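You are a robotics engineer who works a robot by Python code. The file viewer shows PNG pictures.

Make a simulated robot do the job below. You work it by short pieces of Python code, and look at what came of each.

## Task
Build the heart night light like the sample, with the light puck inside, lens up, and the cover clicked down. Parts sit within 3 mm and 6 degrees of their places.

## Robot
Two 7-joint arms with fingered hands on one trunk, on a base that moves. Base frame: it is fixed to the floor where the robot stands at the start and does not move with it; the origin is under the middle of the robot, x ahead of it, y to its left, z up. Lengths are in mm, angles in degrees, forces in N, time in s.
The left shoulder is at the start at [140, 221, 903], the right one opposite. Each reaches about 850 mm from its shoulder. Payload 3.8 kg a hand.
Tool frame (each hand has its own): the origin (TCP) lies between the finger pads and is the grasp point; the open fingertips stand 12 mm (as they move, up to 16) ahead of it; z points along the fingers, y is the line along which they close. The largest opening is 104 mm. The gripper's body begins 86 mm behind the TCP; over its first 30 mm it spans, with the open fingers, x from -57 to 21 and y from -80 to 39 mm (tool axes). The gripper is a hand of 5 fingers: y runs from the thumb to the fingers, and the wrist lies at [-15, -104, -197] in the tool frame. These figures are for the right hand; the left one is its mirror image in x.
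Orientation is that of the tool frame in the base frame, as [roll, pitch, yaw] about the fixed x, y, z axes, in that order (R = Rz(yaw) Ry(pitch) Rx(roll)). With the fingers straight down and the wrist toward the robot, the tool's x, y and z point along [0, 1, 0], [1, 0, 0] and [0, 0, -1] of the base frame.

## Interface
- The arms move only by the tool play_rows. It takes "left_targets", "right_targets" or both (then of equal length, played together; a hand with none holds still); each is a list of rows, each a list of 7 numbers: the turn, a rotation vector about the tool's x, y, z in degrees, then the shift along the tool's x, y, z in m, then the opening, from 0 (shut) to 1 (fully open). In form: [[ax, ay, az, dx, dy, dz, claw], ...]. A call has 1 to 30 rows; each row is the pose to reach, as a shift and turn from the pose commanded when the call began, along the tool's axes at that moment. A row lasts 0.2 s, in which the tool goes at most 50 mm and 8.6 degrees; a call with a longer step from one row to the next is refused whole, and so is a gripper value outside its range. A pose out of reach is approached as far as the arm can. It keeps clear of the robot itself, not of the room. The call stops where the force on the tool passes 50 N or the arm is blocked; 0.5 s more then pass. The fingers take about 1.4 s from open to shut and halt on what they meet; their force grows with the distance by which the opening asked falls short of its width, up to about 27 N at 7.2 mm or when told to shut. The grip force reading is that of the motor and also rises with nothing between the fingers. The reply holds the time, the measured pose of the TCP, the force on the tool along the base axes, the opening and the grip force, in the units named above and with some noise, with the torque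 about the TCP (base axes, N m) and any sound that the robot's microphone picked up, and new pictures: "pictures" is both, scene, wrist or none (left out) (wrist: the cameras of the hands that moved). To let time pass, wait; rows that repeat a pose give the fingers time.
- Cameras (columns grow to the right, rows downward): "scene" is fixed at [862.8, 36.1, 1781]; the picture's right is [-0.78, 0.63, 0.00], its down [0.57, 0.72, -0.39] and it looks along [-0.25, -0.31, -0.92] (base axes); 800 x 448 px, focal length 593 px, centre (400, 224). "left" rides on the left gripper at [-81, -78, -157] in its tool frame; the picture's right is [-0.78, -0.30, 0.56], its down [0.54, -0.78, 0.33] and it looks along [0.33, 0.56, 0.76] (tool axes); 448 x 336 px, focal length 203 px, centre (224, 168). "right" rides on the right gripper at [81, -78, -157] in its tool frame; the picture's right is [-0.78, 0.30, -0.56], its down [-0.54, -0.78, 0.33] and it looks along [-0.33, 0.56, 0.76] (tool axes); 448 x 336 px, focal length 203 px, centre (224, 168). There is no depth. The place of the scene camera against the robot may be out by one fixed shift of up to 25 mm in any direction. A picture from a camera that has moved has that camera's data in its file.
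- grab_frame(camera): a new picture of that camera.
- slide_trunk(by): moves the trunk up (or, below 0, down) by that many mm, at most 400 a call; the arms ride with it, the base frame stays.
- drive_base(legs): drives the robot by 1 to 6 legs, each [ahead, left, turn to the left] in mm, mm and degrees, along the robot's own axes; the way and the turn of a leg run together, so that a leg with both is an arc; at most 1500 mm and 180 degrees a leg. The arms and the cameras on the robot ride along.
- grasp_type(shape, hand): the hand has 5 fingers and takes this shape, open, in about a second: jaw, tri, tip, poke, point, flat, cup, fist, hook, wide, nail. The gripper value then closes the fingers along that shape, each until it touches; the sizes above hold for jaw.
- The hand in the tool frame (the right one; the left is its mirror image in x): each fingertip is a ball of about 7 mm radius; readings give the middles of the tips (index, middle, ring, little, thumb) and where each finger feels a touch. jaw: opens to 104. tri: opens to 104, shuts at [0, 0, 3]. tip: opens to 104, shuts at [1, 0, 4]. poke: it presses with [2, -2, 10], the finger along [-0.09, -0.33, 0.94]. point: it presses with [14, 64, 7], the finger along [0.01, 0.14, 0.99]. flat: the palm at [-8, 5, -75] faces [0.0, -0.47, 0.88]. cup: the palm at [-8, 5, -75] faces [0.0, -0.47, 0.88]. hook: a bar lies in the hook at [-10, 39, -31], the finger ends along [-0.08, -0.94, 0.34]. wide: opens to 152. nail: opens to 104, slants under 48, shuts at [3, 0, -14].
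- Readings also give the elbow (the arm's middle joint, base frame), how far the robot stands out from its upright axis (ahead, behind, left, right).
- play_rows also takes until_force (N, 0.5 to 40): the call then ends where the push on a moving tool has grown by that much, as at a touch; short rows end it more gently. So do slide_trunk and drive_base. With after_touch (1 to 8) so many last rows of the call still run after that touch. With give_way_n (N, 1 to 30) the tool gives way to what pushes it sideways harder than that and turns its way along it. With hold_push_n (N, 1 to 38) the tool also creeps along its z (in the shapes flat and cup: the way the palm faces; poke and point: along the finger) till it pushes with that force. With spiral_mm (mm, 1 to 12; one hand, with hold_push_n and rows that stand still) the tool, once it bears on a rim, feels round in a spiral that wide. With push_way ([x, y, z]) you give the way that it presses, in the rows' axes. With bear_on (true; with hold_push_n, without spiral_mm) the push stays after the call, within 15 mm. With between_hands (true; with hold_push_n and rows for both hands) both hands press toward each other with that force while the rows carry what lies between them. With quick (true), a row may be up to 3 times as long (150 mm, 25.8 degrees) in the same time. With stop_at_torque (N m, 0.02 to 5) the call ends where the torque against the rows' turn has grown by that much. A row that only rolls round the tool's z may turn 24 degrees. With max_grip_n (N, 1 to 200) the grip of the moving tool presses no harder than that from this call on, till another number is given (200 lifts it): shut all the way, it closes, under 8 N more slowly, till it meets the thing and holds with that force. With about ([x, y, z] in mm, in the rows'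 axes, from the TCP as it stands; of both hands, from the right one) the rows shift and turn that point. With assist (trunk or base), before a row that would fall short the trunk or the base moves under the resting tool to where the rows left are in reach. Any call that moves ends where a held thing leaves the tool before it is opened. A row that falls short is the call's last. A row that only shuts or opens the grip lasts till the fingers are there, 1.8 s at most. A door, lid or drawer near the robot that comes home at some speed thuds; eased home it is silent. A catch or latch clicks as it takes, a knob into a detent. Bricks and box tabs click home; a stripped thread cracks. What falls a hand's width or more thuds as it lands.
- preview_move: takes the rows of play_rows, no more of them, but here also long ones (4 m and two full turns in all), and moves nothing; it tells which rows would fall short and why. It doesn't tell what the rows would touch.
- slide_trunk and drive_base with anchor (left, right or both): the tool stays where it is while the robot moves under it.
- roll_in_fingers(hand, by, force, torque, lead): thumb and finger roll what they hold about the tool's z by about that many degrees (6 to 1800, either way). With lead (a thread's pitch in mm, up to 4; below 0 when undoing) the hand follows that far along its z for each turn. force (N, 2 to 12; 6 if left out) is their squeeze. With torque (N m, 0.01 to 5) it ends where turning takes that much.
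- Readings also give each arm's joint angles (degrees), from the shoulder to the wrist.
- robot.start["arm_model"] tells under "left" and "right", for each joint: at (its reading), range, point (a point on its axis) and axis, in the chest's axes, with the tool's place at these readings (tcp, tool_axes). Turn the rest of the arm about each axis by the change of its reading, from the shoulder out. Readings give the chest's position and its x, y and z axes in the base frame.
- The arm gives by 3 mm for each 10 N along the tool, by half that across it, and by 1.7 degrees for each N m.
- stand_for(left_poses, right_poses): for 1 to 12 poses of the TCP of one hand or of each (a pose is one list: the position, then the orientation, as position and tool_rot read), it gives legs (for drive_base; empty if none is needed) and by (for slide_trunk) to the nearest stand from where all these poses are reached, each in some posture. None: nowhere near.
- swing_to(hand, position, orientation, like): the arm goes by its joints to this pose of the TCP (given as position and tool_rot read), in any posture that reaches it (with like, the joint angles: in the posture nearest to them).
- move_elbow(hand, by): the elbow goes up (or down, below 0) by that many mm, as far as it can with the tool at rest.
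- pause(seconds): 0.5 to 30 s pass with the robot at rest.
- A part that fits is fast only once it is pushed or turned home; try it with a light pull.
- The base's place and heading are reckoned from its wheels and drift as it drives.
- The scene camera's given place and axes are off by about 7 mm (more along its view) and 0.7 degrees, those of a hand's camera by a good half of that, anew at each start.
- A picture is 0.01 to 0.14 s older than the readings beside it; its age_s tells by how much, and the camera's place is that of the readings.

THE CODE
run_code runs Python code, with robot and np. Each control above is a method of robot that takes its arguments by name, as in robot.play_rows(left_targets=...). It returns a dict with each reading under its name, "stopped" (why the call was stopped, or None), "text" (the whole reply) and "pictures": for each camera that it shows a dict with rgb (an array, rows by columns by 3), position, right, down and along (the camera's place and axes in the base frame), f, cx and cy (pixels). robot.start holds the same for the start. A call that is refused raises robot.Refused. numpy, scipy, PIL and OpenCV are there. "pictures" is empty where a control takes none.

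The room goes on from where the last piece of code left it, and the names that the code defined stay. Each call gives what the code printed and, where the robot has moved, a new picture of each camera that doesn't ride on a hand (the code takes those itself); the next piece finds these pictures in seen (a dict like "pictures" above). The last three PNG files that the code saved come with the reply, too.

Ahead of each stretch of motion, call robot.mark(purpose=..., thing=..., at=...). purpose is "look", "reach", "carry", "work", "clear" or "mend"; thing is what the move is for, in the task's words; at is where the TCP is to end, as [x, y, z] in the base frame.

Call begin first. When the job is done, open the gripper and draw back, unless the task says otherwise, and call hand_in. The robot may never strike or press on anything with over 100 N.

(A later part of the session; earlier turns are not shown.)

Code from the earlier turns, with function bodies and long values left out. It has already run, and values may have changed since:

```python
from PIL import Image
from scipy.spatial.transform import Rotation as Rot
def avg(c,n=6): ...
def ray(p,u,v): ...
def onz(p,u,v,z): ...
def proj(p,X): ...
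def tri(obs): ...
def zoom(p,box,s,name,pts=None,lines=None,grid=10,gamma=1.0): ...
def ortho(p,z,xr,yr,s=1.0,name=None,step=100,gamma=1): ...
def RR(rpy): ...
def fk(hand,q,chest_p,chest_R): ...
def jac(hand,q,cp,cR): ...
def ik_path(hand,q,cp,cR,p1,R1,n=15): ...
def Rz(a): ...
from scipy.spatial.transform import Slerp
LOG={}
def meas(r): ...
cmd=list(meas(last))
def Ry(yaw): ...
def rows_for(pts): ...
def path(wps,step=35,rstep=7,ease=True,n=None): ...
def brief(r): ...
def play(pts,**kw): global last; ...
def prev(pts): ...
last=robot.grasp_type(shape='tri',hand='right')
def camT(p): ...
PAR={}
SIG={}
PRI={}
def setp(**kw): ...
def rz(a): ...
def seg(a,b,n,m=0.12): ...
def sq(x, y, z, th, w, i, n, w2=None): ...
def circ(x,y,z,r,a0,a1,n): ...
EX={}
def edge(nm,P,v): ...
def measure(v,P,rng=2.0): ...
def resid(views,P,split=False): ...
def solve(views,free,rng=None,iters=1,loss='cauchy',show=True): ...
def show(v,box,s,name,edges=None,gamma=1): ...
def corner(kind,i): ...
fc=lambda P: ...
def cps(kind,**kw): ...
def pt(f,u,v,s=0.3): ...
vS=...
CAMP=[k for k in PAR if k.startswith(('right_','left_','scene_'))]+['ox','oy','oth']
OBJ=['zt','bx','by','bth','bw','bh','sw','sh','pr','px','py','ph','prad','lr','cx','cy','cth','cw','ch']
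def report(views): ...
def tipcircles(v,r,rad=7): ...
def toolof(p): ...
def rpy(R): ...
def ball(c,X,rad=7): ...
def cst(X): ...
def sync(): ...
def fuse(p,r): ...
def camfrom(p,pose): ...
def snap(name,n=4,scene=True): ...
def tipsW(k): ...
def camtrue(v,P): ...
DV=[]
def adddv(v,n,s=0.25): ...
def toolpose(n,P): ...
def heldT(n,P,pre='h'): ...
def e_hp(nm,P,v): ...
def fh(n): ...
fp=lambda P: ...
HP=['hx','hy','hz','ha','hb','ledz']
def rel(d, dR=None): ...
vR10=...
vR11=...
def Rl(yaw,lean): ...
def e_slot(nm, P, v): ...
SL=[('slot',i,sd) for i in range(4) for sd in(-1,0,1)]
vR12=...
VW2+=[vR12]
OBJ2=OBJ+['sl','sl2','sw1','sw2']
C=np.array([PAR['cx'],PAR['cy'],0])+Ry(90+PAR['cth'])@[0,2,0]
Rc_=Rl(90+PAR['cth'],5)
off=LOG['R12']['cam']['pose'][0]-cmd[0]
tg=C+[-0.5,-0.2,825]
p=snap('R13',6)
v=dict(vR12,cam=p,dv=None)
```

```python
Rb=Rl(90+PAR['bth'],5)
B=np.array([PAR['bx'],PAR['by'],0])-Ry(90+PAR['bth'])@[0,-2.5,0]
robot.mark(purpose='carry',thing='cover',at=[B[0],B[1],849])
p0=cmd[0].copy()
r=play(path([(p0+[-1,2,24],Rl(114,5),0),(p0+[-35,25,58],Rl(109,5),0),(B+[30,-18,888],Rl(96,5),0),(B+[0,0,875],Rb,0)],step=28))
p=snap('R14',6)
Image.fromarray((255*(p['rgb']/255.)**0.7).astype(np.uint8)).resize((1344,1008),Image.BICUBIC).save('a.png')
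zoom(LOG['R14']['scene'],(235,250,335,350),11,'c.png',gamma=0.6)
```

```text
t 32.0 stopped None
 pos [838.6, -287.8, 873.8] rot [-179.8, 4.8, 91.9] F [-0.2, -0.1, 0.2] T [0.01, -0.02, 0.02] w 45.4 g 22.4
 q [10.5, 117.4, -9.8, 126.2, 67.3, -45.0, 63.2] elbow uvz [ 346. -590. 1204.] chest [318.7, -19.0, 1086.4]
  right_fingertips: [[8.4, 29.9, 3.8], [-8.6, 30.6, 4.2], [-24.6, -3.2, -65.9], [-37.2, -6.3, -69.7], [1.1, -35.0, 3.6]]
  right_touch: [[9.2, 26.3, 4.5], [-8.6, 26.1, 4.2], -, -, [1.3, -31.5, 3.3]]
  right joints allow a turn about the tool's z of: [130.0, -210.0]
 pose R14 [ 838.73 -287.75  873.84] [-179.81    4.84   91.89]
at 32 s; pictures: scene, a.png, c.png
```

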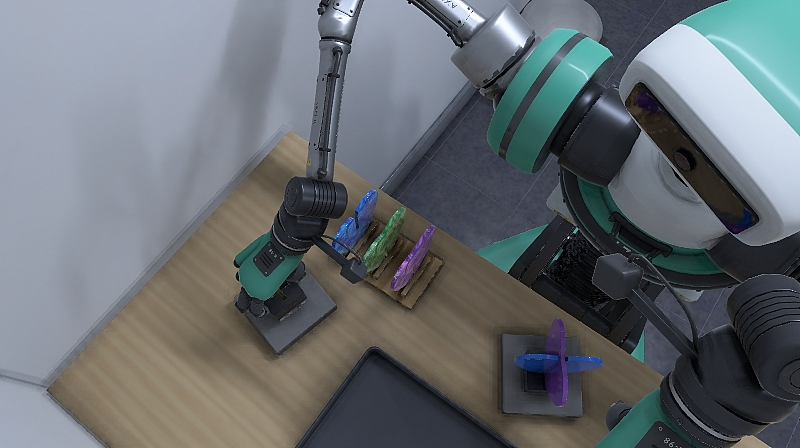

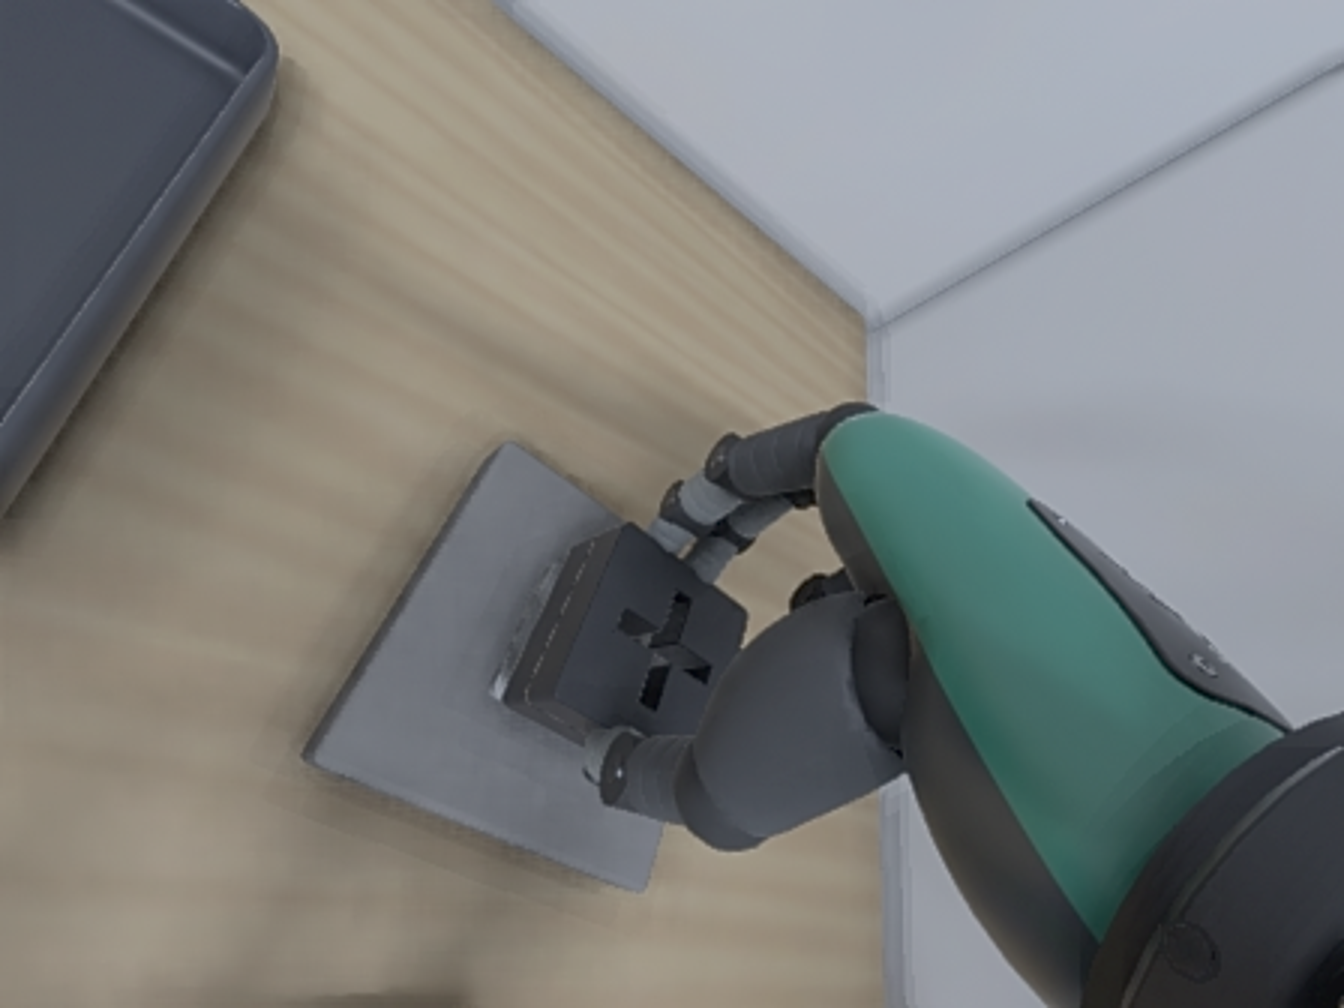

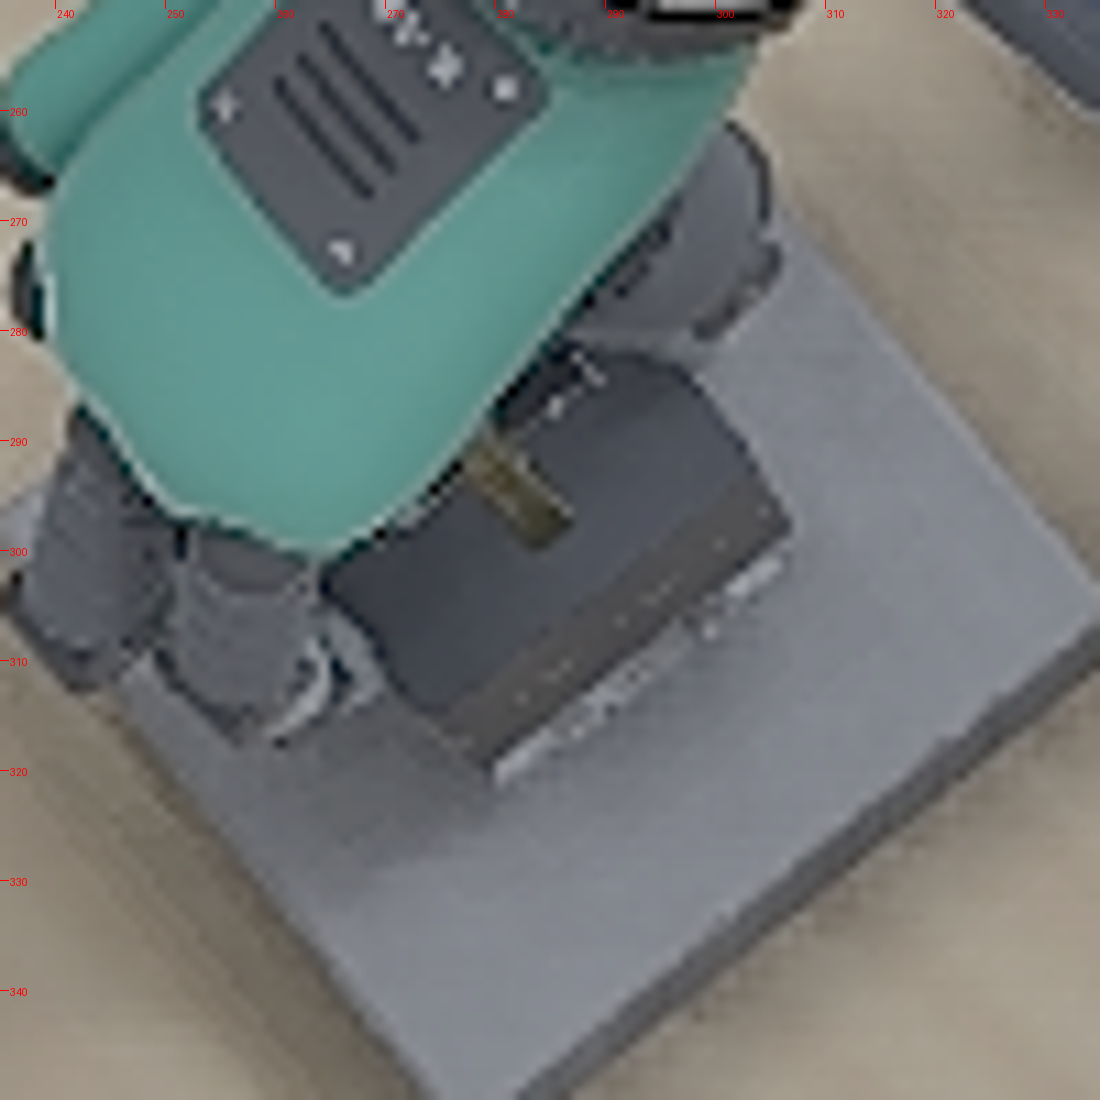

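```python
NOM={}
def sethold(pre,n,o,Rw,st=3,sr=4):
    p_,R_=toolpose(n,PAR);t=R_.T@(np.array(o)-p_);NOM[pre]=R_.T@Rw
    setp(**{pre+a:(t[i],st) for i,a in enumerate('xyz')},**{pre+a:(0,sr) for a in 'abc'})
    return [pre+a for a in 'xyzabc']
def hold(pre,n,P):
    p_,R_=toolpose(n,P)
    return p_+R_@[P[pre+'x'],P[pre+'y'],P[pre+'z']],R_@NOM[pre]@Rot.from_rotvec([P[pre+a] for a in 'abc'],degrees=True).as_matrix()
KP=sethold('k','R13',[PAR['cx']-2,PAR['cy']-1,PAR['zt']+PAR['ch']],rz(PAR['cth']))
def e_k(nm,P,v):
    o,R_=hold(v.get('pre_','k'),v['at'],P)
    Q=dict(P,cx=0,cy=0,cth=0,zt=-P['ch'])
    if nm[1]=='vert':
        c=rz(90*nm[2])@[P['cw']-0.4,P['cw']-0.4,0];X,X2=seg(c,c-[0,0,P['ch']],6)
    else: X,X2=edge(nm[1:],Q,v)
    return X@R_.T+o,X2@R_.T+o
EX['k']=e_k
def kpt(n,loc,pre='k'):
    def f(P):
        o,R_=hold(pre,n,P);return o+R_@np.array(loc,float)
    return f
KE=[('k','cov',0),('k','cov',1),('k','cov',2),('k','covb',1),('k','covb',2),('k','vert',0)]+[('k',)+s_ for s_ in SL]
vR14=dict(name='R14',cam=LOG['R14']['cam'],kind='right',at='R14',edges=KE+[('base',0),('baseb',1)],thr=4);adddv(vR14,'R14',0.3)
vS14=dict(name='S14',cam=LOG['R14']['scene'],kind='scene',at='R14',edges=[('k','covb',1),('k','cov',1),('k','cov',2),('k','cov',0),('k','slot',1,0),('k','slot',1,1),('k','slot',1,-1)],thr=4)
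show(vR14,(155,160,265,270),10,'a.png',gamma=0.5)
zoom(vR14['cam'],(155,160,265,270),10,'b.png',gamma=0.5)
show(vS14,(250,265,320,335),15,'c.png',gamma=0.5)
```

```text
at 32 s; pictures: a.png, b.png, c.png
```

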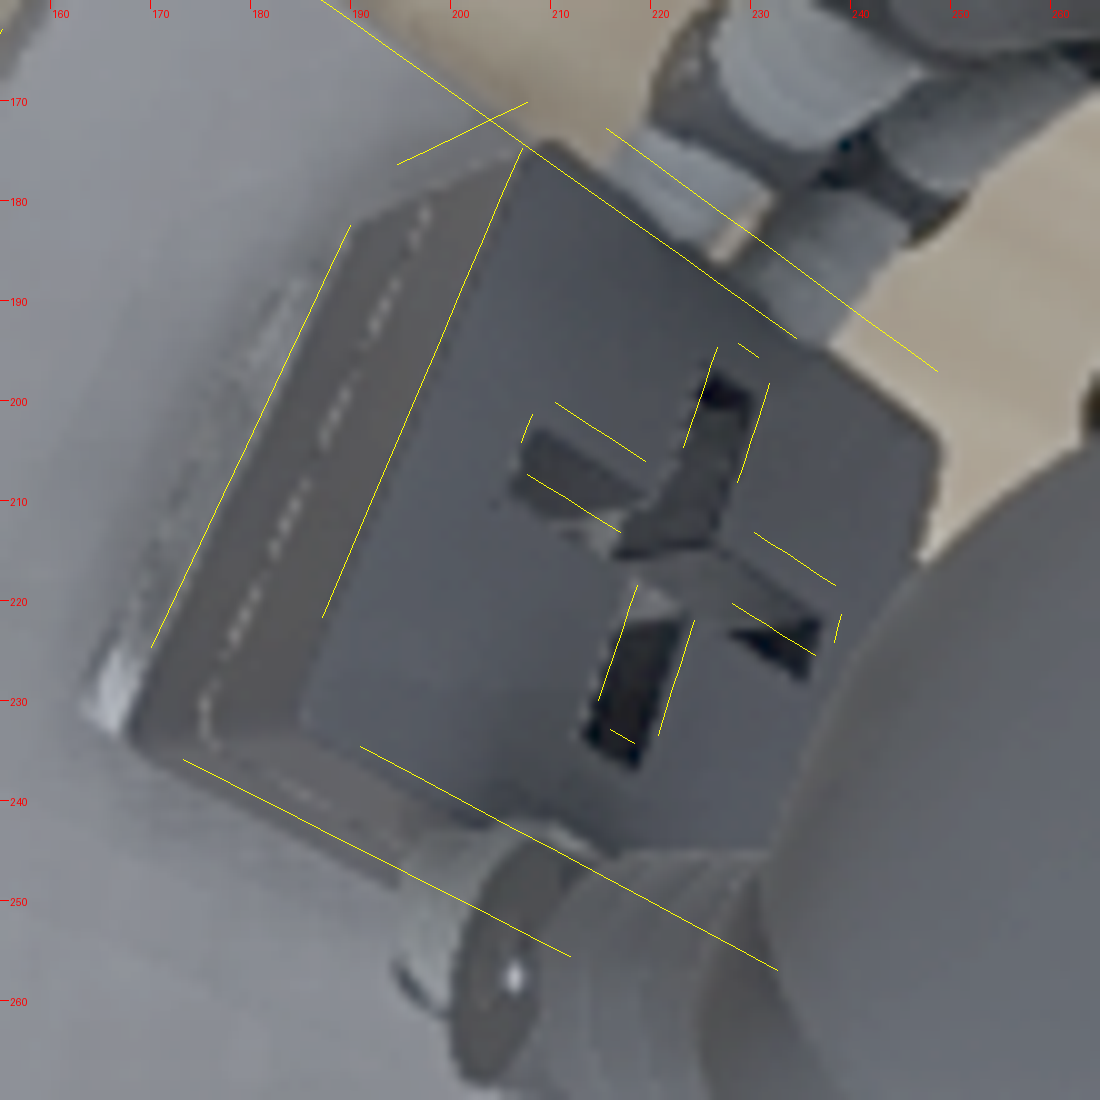

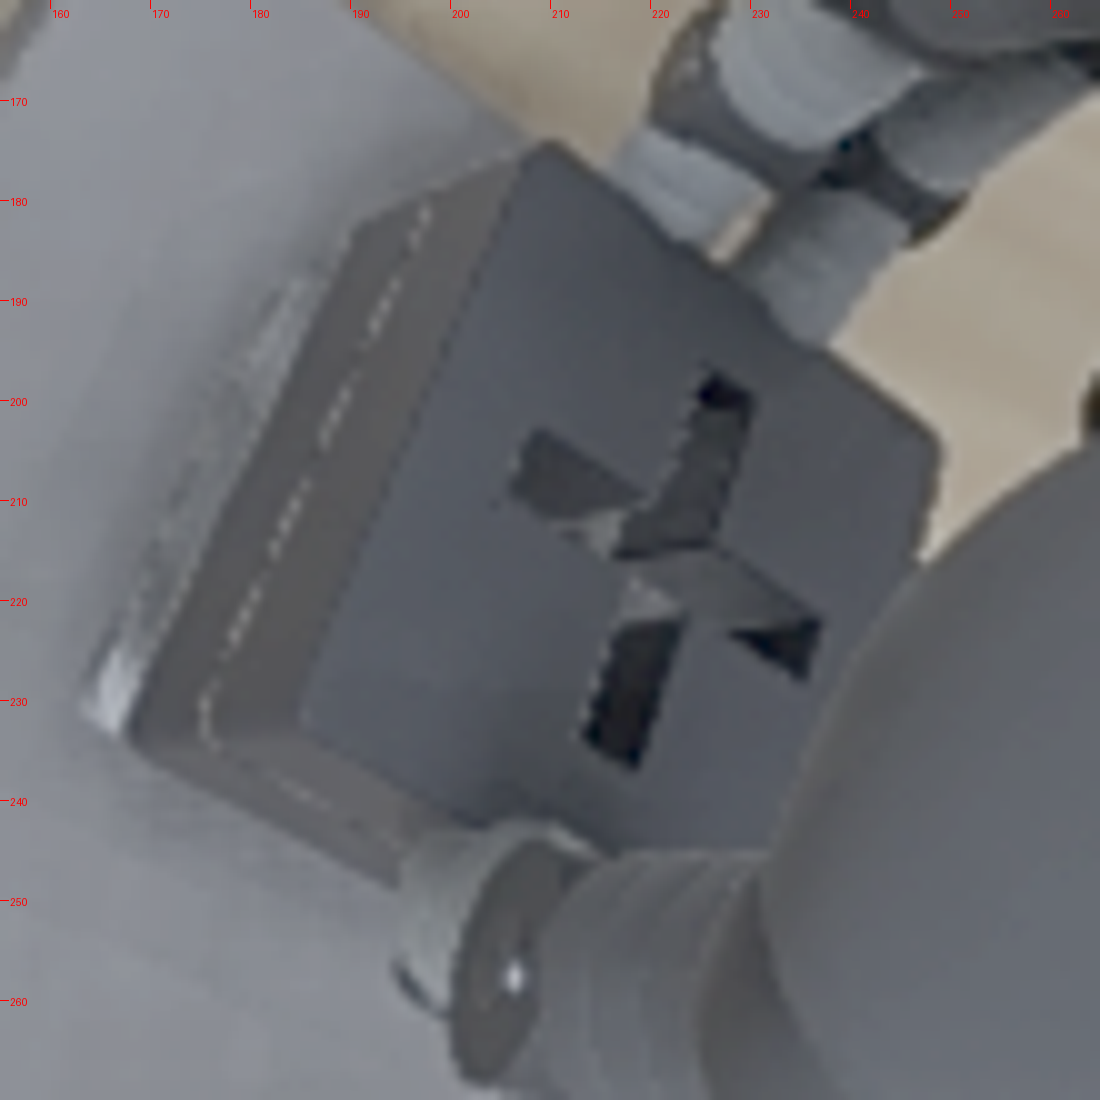

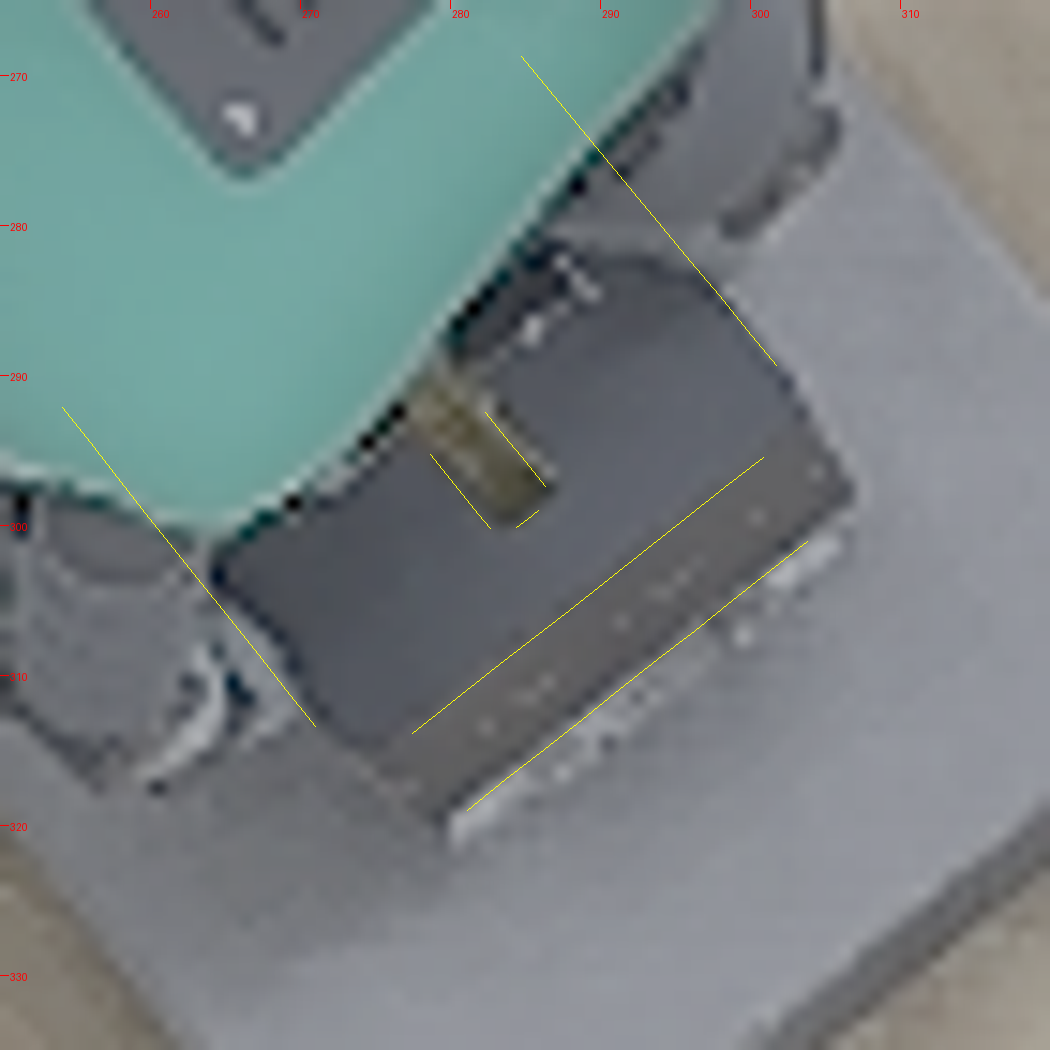

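```python
cw,ch_,sl,sw_=PAR['cw'],PAR['ch'],18.55,3.35
def zp(o,s,u,v): return np.array([o[0]+u/s,o[1]+v/s])
o=(155,160)
lst=[((cw,cw,0),(543,133)),((cw,-cw,0),(945,440)),((-cw,cw,0),(298,725)),((-cw,cw,-ch_),(122,742)),((cw,cw,-ch_),(357,224)),
((sl,sw_,0),(708,368)),((sl,-sw_,0),(757,398)),((sw_,sl,0),(535,427)),((-sw_,sl,0),(508,490)),((-sl,sw_,0),(581,741)),((-sl,-sw_,0),(636,772)),((sw_,-sl,0),(825,622)),((-sw_,-sl,0),(805,686))]
vR14['pts']=[(kpt('R14',l),zp(o,10,*uv),0.6) for l,uv in lst]
o=(250,265)
vS14['pts']=[(kpt('R14',l),zp(o,15,*uv),0.6) for l,uv in [((-cw,cw,-ch_),(858,492)),((cw,cw,-ch_),(445,828)),((sw_,sl,0),(503,528)),((-sw_,sl,0),(557,487))]]
solve([vR14,vS14],KP,loss=None)
vR14['edges']=[('k','cov',0),('k','cov',1),('k','covb',1),('k','covb',2),('k','vert',0)]+[('k','slot',i,s_) for i,s_ in[(0,0),(0,1),(0,-1),(1,0),(1,-1),(1,1),(2,0),(2,1),(2,-1),(3,0),(3,-1)]]+[('base',0),('baseb',1)]
vR14['mask']=lambda uv:~((uv[:,0]>193)&(uv[:,1]>241))
vS14['edges']=[('k','covb',1),('k','cov',1),('k','cov',2),('k','cov',0),('k','slot',1,0)]
vS14['mask']=lambda uv:((uv[:,0]>296.5)|(uv[:,1]>308)|((uv[:,0]>278)&(uv[:,1]>294)))
solve([vR14,vS14],KP+['R14_x','R14_y','R14_z'],rng=1.2,iters=3);report([vR14,vS14])
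o,R_=hold('k','R14',PAR);print('top',o,'bottom',o-R_[:,2]*ch_,'rpy',rpy(R_),'boss',PAR['bx'],PAR['by'],PAR['bth'])
show(vR14,(155,160,265,270),10,'a.png',gamma=0.5)
show(vS14,(250,265,320,335),15,'c.png',gamma=0.5)
```

```text
kx=-3.19±0.33  ky=-3.66±0.28  kz=-1.78±0.67  ka=1.46±0.61  kb=3.24±0.59  kc=-0.79±0.37
kx=-3.25±0.16  ky=-3.51±0.15  kz=-1.65±0.34  ka=1.41±0.27  kb=1.54±0.37  kc=-0.83±0.24  R14_x=-0.46±0.18  R14_y=0.09±0.12  R14_z=-0.26±0.25
R14 kcov0:+0.51/0.23(9); kcov1:-0.16/0.47(10); kcovb1:+0.02/0.16(10); kcovb2:+0.22/0.06(5); kvert0:+0.92/0.10(4); kslot00:-0.19/0.03(3); kslot01:-0.19/0.14(6); kslot0-1:-0.28/0.10(6); kslot10:+0.07/0.12(3); kslot1-1:-0.19/0.14(6); kslot11:-0.16/0.37(6); kslot20:-0.20/0.06(3); kslot21:-0.09/0.06(6); kslot2-1:-0.15/0.23(6); kslot30:+0.20/0.07(3); kslot3-1:+0.26/0.32(6); base0:-0.23/0.41(9); baseb1:-0.16/0.07(10)
S14 kcovb1:-0.11/0.19(10); kcov1:-0.22/0.21(10); kcov2:-0.17/0.07(3); kcov0:+0.08/0.11(2); kslot10:-0.57/0.03(3)
top [ 834.87 -290.87  875.51] bottom [ 834.03 -290.07  845.44] rpy [1.56 1.58 1.2 ] boss 835.1435155988902 -287.37399441333923 2.0338968459763556
at 32 s; pictures: a.png, c.png
```

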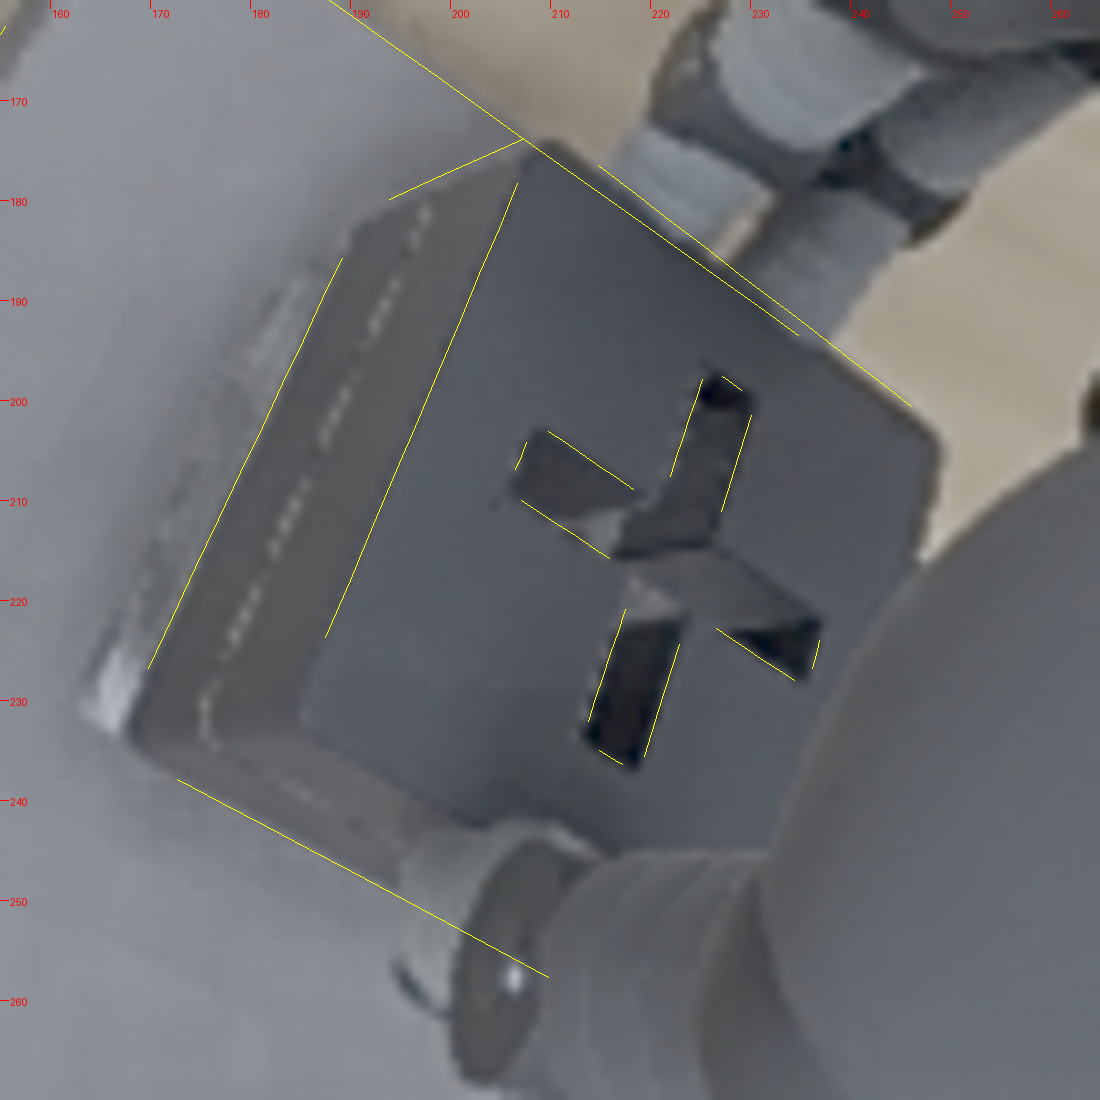

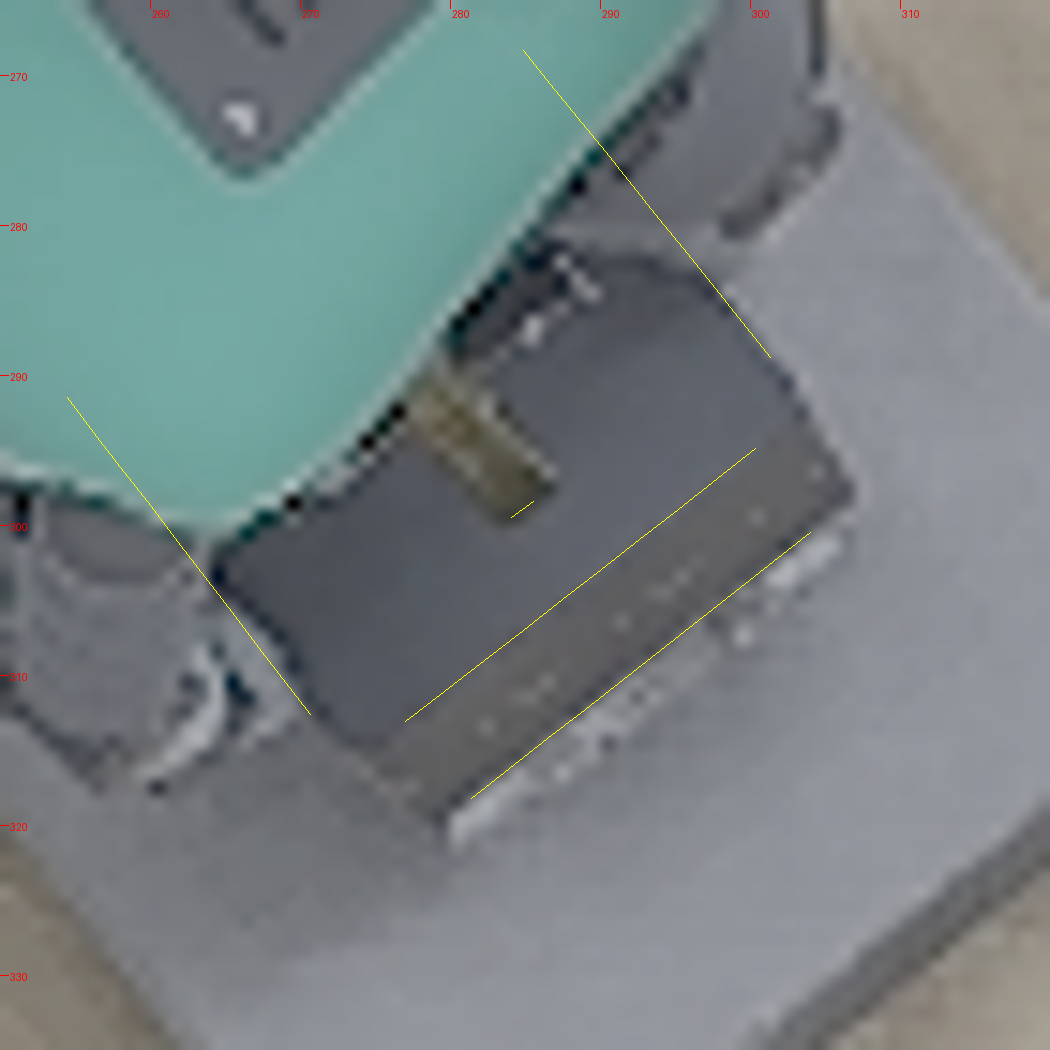

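```python
def correct(pre,n,loc,target,Rw):
    """commanded pose that brings local point loc of the held thing to target with orientation Rw"""
    o,R_=hold(pre,n,PAR);x=o+R_@np.array(loc,float);dR=Rw@R_.T
    p_,Rt=toolpose(n,PAR)
    pn=np.array(target,float)+dR@(p_-x)
    return cmd[0]+(pn-p_),dR@cmd[1]
tg,Rg=correct('k','R14',[0,0,-ch_],[PAR['bx'],PAR['by'],834],rz(PAR['bth']))
print(tg,rpy(Rg))
r=play(path([((tg+cmd[0])/2+0.4*np.r_[(tg-cmd[0])[:2],0],Slerp([0,1],Rot.from_matrix([cmd[1],Rg]))(0.85).as_matrix(),0),(tg,Rg,0)],n=4))
p=snap('R15',6)
def kviews(n):
    vR=dict(name=n,cam=LOG[n]['cam'],kind='right',at=n,edges=list(vR14['edges']),thr=4,mask=vR14['mask']);adddv(vR,n,0.3)
    vS_=dict(name='S'+n,cam=LOG[n]['scene'],kind='scene',at=n,edges=list(vS14['edges']),thr=4)
    return vR,vS_
vR15,vS15=kviews('R15')
show(vR15,(155,160,265,270),10,'a.png',gamma=0.5,edges=vR15['edges']+[('boss',1),('boss',2)])
zoom(vR15['cam'],(155,160,265,270),10,'b.png',gamma=0.5)
show(vS15,(250,265,320,335),15,'c.png',gamma=0.5)
```

```text
[ 837.92 -283.79  863.59] [178.44   6.58  92.73]
t 33.0 stopped None
 pos [836.9, -283.2, 862.1] rot [178.7, 6.7, 92.6] F [-0.3, -0.5, -0.7] T [-0.03, 0.02, 0.0] w 45.4 g 21.6
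 q [7.6, 116.1, -8.5, 127.6, 60.4, -46.2, 67.2] elbow uvz [ 353. -593. 1196.] chest [320.2, -17.7, 1084.4]
  right_fingertips: [[8.4, 29.9, 3.8], [-8.6, 30.6, 4.2], [-24.6, -3.2, -65.9], [-37.2, -6.3, -69.7], [1.1, -35.0, 3.6]]
  right_touch: [[9.1, 26.1, 4.0], [-10.0, 25.4, 4.2], -, -, [1.2, -30.3, 2.8]]
  right joints allow a turn about the tool's z of: [130.0, -20.0]
 pose R15 [ 837.16 -283.22  862.14] [178.74   6.73  92.56]
at 33 s; pictures: scene, a.png, b.png, c.png
```

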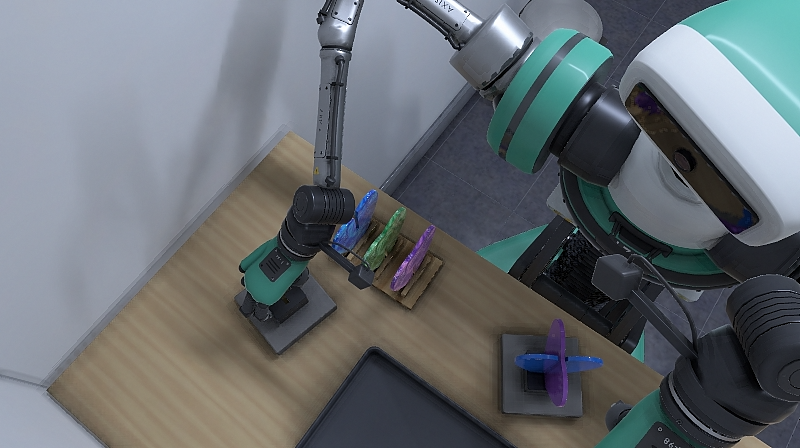

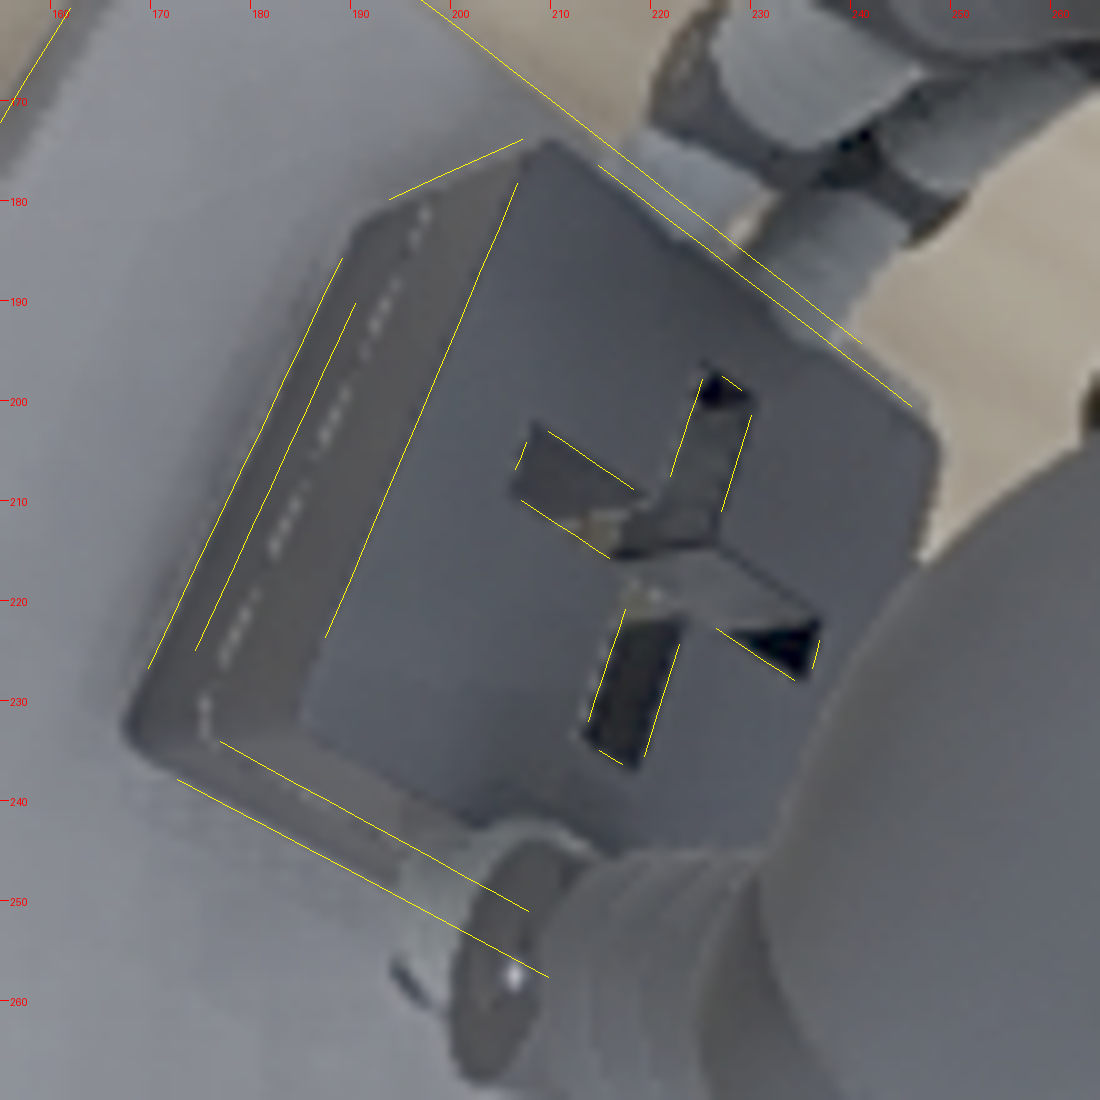

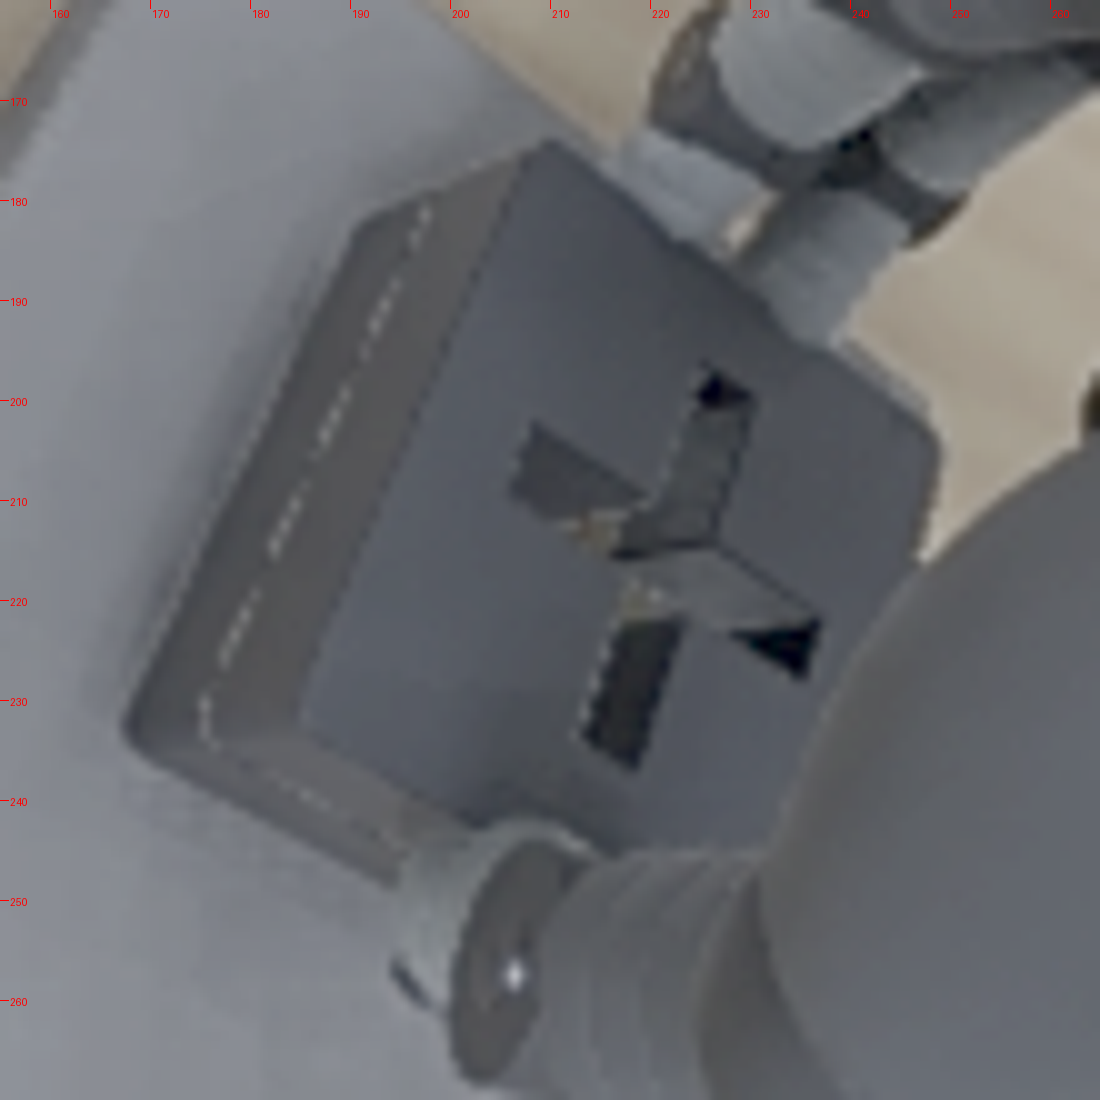

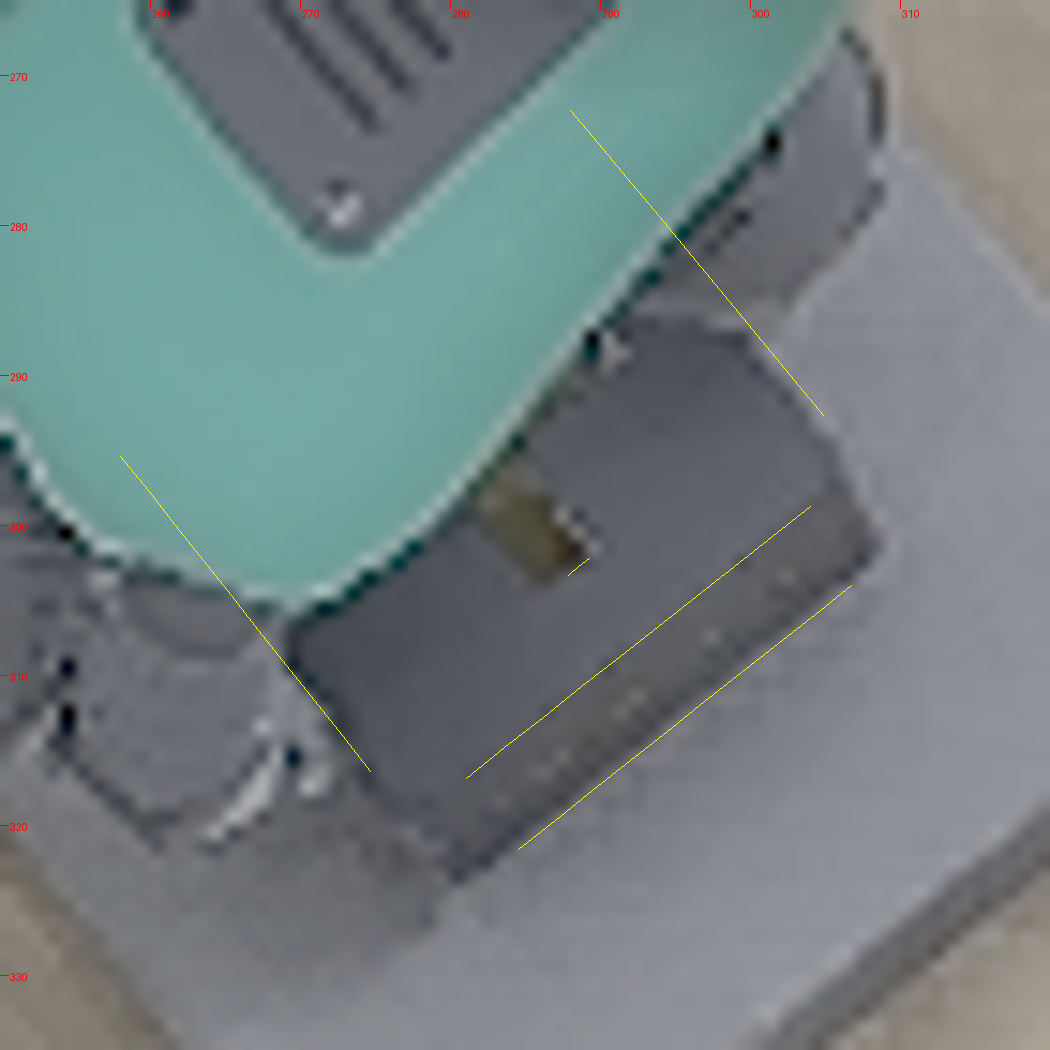

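```python
for a in 'xyz': SIG['R15_'+a]=1.0;SIG['R14_'+a]=0.7
vS15['mask']=lambda uv:((uv[:,0]>299.5)|(uv[:,1]>310)|((uv[:,0]>282)&(uv[:,1]>299)))
vR15['edges']+=[('base',3)]
vR15['mask']=lambda uv:~((uv[:,0]>193)&(uv[:,1]>241)&(uv[:,1]<288))&~((uv[:,0]>240)&(uv[:,1]>215))
PAR['R15_y']=-1.0;PAR['R15_x']=0.5
solve([vR15,vS15],['R15_x','R15_y','R15_z'],rng=1.5,iters=3)
solve([vR14,vS14,vR15,vS15],KP+['R14_x','R14_y','R14_z','R15_x','R15_y','R15_z'],rng=1.2,iters=3);report([vR14,vS14,vR15,vS15])
o,R_=hold('k','R15',PAR);print('top',o,'bottom',o-R_[:,2]*ch_,'rpy',rpy(R_),'boss',PAR['bx'],PAR['by'],PAR['bth'])
pl=robot.grab_frame(camera='right')['pictures']['right'];print('camera-derived',toolof(pl)[0],'reading',last['right_position'])
show(vS15,(250,265,320,335),15,'c.png',gamma=0.5)
show(vR15,(95,130,265,310),6,'a.png',gamma=0.5)
```

```text
R15_x=0.89±0.26  R15_y=-0.83±0.14  R15_z=-0.87±0.43
kx=-3.38±0.11  ky=-3.38±0.11  kz=-1.36±0.25  ka=1.46±0.19  kb=1.72±0.27  kc=-0.99±0.19  R14_x=-0.77±0.23  R14_y=0.03±0.15  R14_z=-0.64±0.42  R15_x=0.79±0.27  R15_y=-0.80±0.15  R15_z=-0.86±0.43
R14 kcov0:+0.42/0.25(9); kcov1:-0.19/0.47(10); kcovb1:-0.01/0.16(10); kcovb2:+0.16/0.07(5); kvert0:+0.85/0.12(4); kslot00:-0.26/0.03(3); kslot01:-0.20/0.14(6); kslot0-1:-0.30/0.10(6); kslot10:+0.06/0.12(3); kslot1-1:-0.15/0.15(6); kslot11:-0.10/0.38(6); kslot20:-0.27/0.07(3); kslot21:-0.05/0.06(6); kslot2-1:-0.12/0.24(6); kslot30:+0.13/0.06(3); kslot3-1:+0.28/0.31(6); base0:-0.09/0.56(12); baseb1:-0.18/0.07(10)
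S14 kcovb1:-0.08/0.19(10); kcov1:-0.21/0.21(10); kcov2:-0.11/0.07(3); kcov0:-0.01/0.10(2); kslot10:-0.55/0.02(3)
R15 kcov0:+0.45/0.21(8); kcov1:-0.19/0.44(10); kcovb1:-0.07/0.12(10); kcovb2:+0.15/0.03(5); kvert0:+0.83/0.16(5); kslot00:-0.31/0.03(3); kslot01:-0.06/0.13(6); kslot0-1:-0.41/0.11(6); kslot10:+0.02/0.15(3); kslot1-1:-0.24/0.15(6); kslot11:+0.04/0.43(5); kslot20:-0.18/0.03(3); kslot21:-0.07/0.05(6); kslot2-1:-0.13/0.32(6); kslot30:+0.17/0.08(3); kslot3-1:+0.16/0.13(5); base0:+0.20/0.48(11); baseb1:-0.13/0.07(10); base3:-0.97/0.01(2)
SR15 kcovb1:-0.08/0.06(10); kcov1:-0.06/0.15(10); kcov2:-0.05/0.06(3); kcov0:-0.06/0.44(3); kslot10:-0.18/0.04(3)
top [ 834.69 -287.37  862.95] bottom [ 834.54 -287.52  832.86] rpy [-0.27  0.29  1.83] boss 835.1435155988902 -287.37399441333923 2.0338968459763556
camera-derived [ 838.62 -283.31  862.39] reading [836.9, -283.2, 862.1]
at 33 s; pictures: c.png, a.png
```

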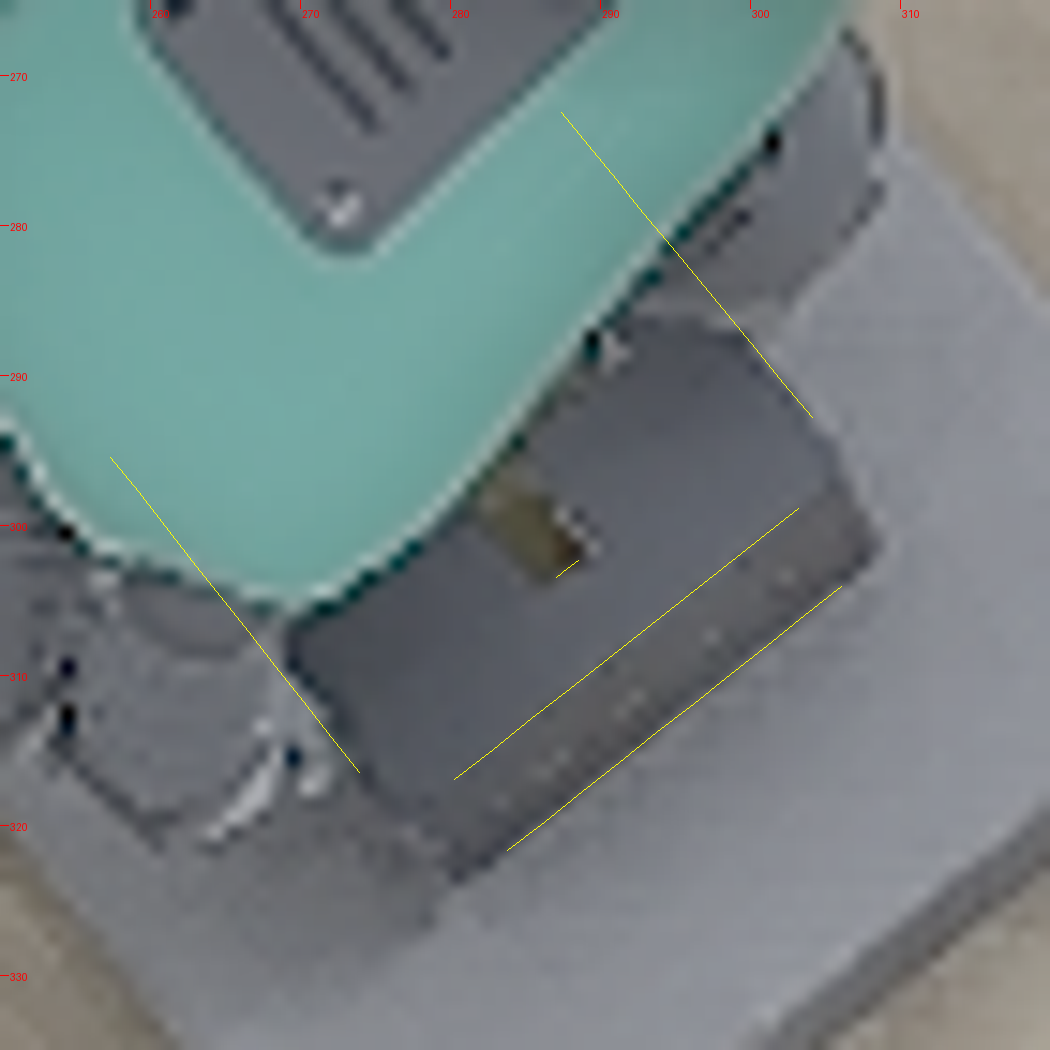

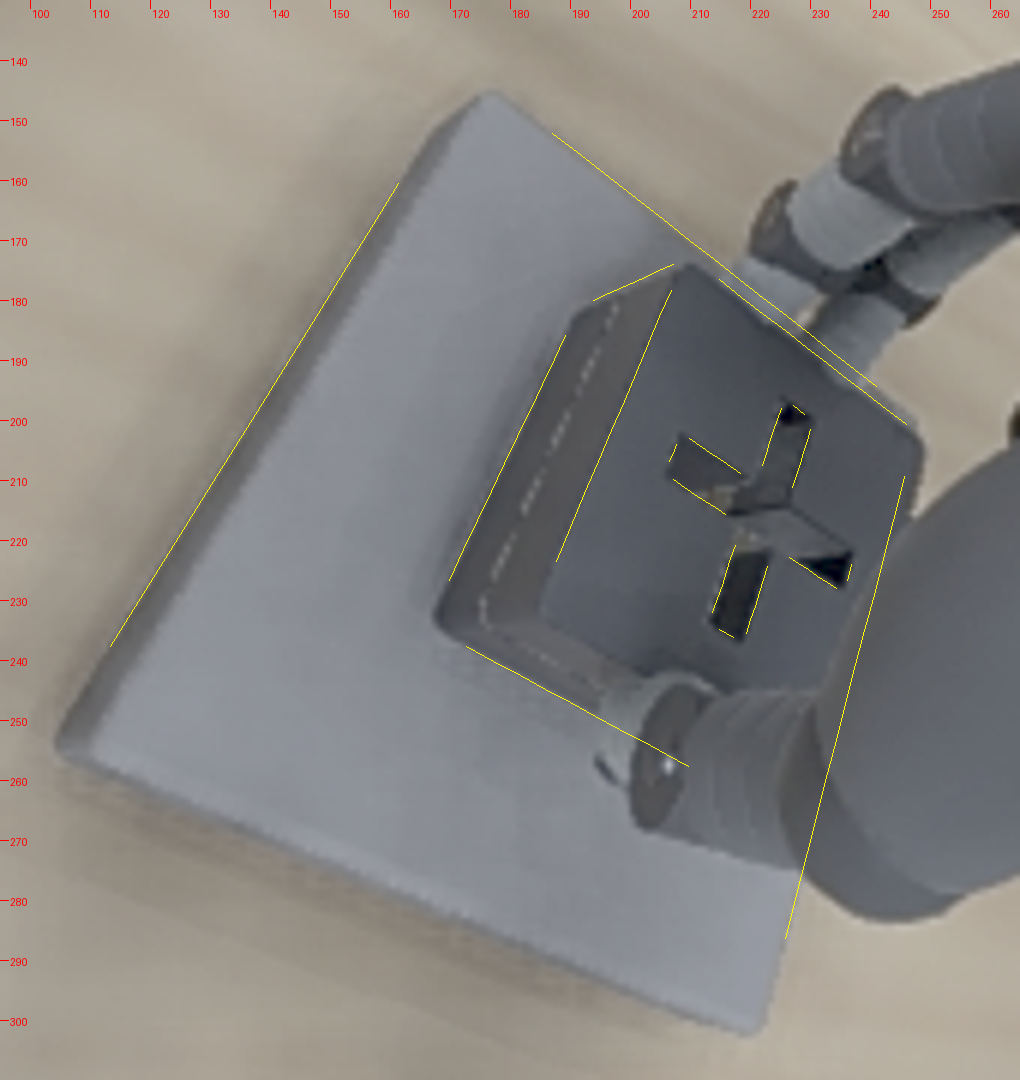

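```python
robot.mark(purpose='work',thing='cover',at=[838,-284,853])
p0=cmd[0].copy();Rg=cmd[1].copy()
pts=[(p0+[0.6,0.1,-1.2*i],Rg,0) for i in range(1,12)]
r=play(pts,until_force=6)
p=snap('R16',6)
vR16,vS16=kviews('R16')
show(vR16,(155,160,265,270),10,'a.png',gamma=0.5)
show(vS16,(250,265,320,335),15,'c.png',gamma=0.5)
```

```text
t 35.5 stopped stopped in row 10 (right hand): the force on the tool changed by as much as was asked; the commanded pose now lies on the row's line, as far along as the tool got
 pos [839.1, -282.9, 855.5] rot [178.7, 6.8, 92.6] F [0.5, 0.3, 0.5] T [0.0, 0.04, -0.01] w 45.2 g 22.2
 q [5.7, 115.2, -7.5, 127.2, 58.9, -46.5, 67.8] elbow uvz [ 358. -596. 1194.] chest [319.9, -17.5, 1084.4]
  right_fingertips: [[8.4, 29.9, 3.8], [-9.3, 30.0, 4.3], [-24.6, -3.2, -65.9], [-37.2, -6.3, -69.7], [0.0, -34.9, 3.5]]
  right_touch: [[9.0, 26.2, 4.2], [-9.8, 25.5, 4.8], -, -, [0.7, -30.2, 2.3]]
  right joints allow a turn about the tool's z of: [130.0, -20.0]
  heard: snap
  stopped in row 10 (right hand): the force on the tool changed by as much as was asked; the commanded pose now lies on the row's line, as far along as the tool got
 pose R16 [ 839.08 -282.9   855.52] [178.74   6.79  92.58]
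at 36 s; pictures: scene, a.png, c.png
```

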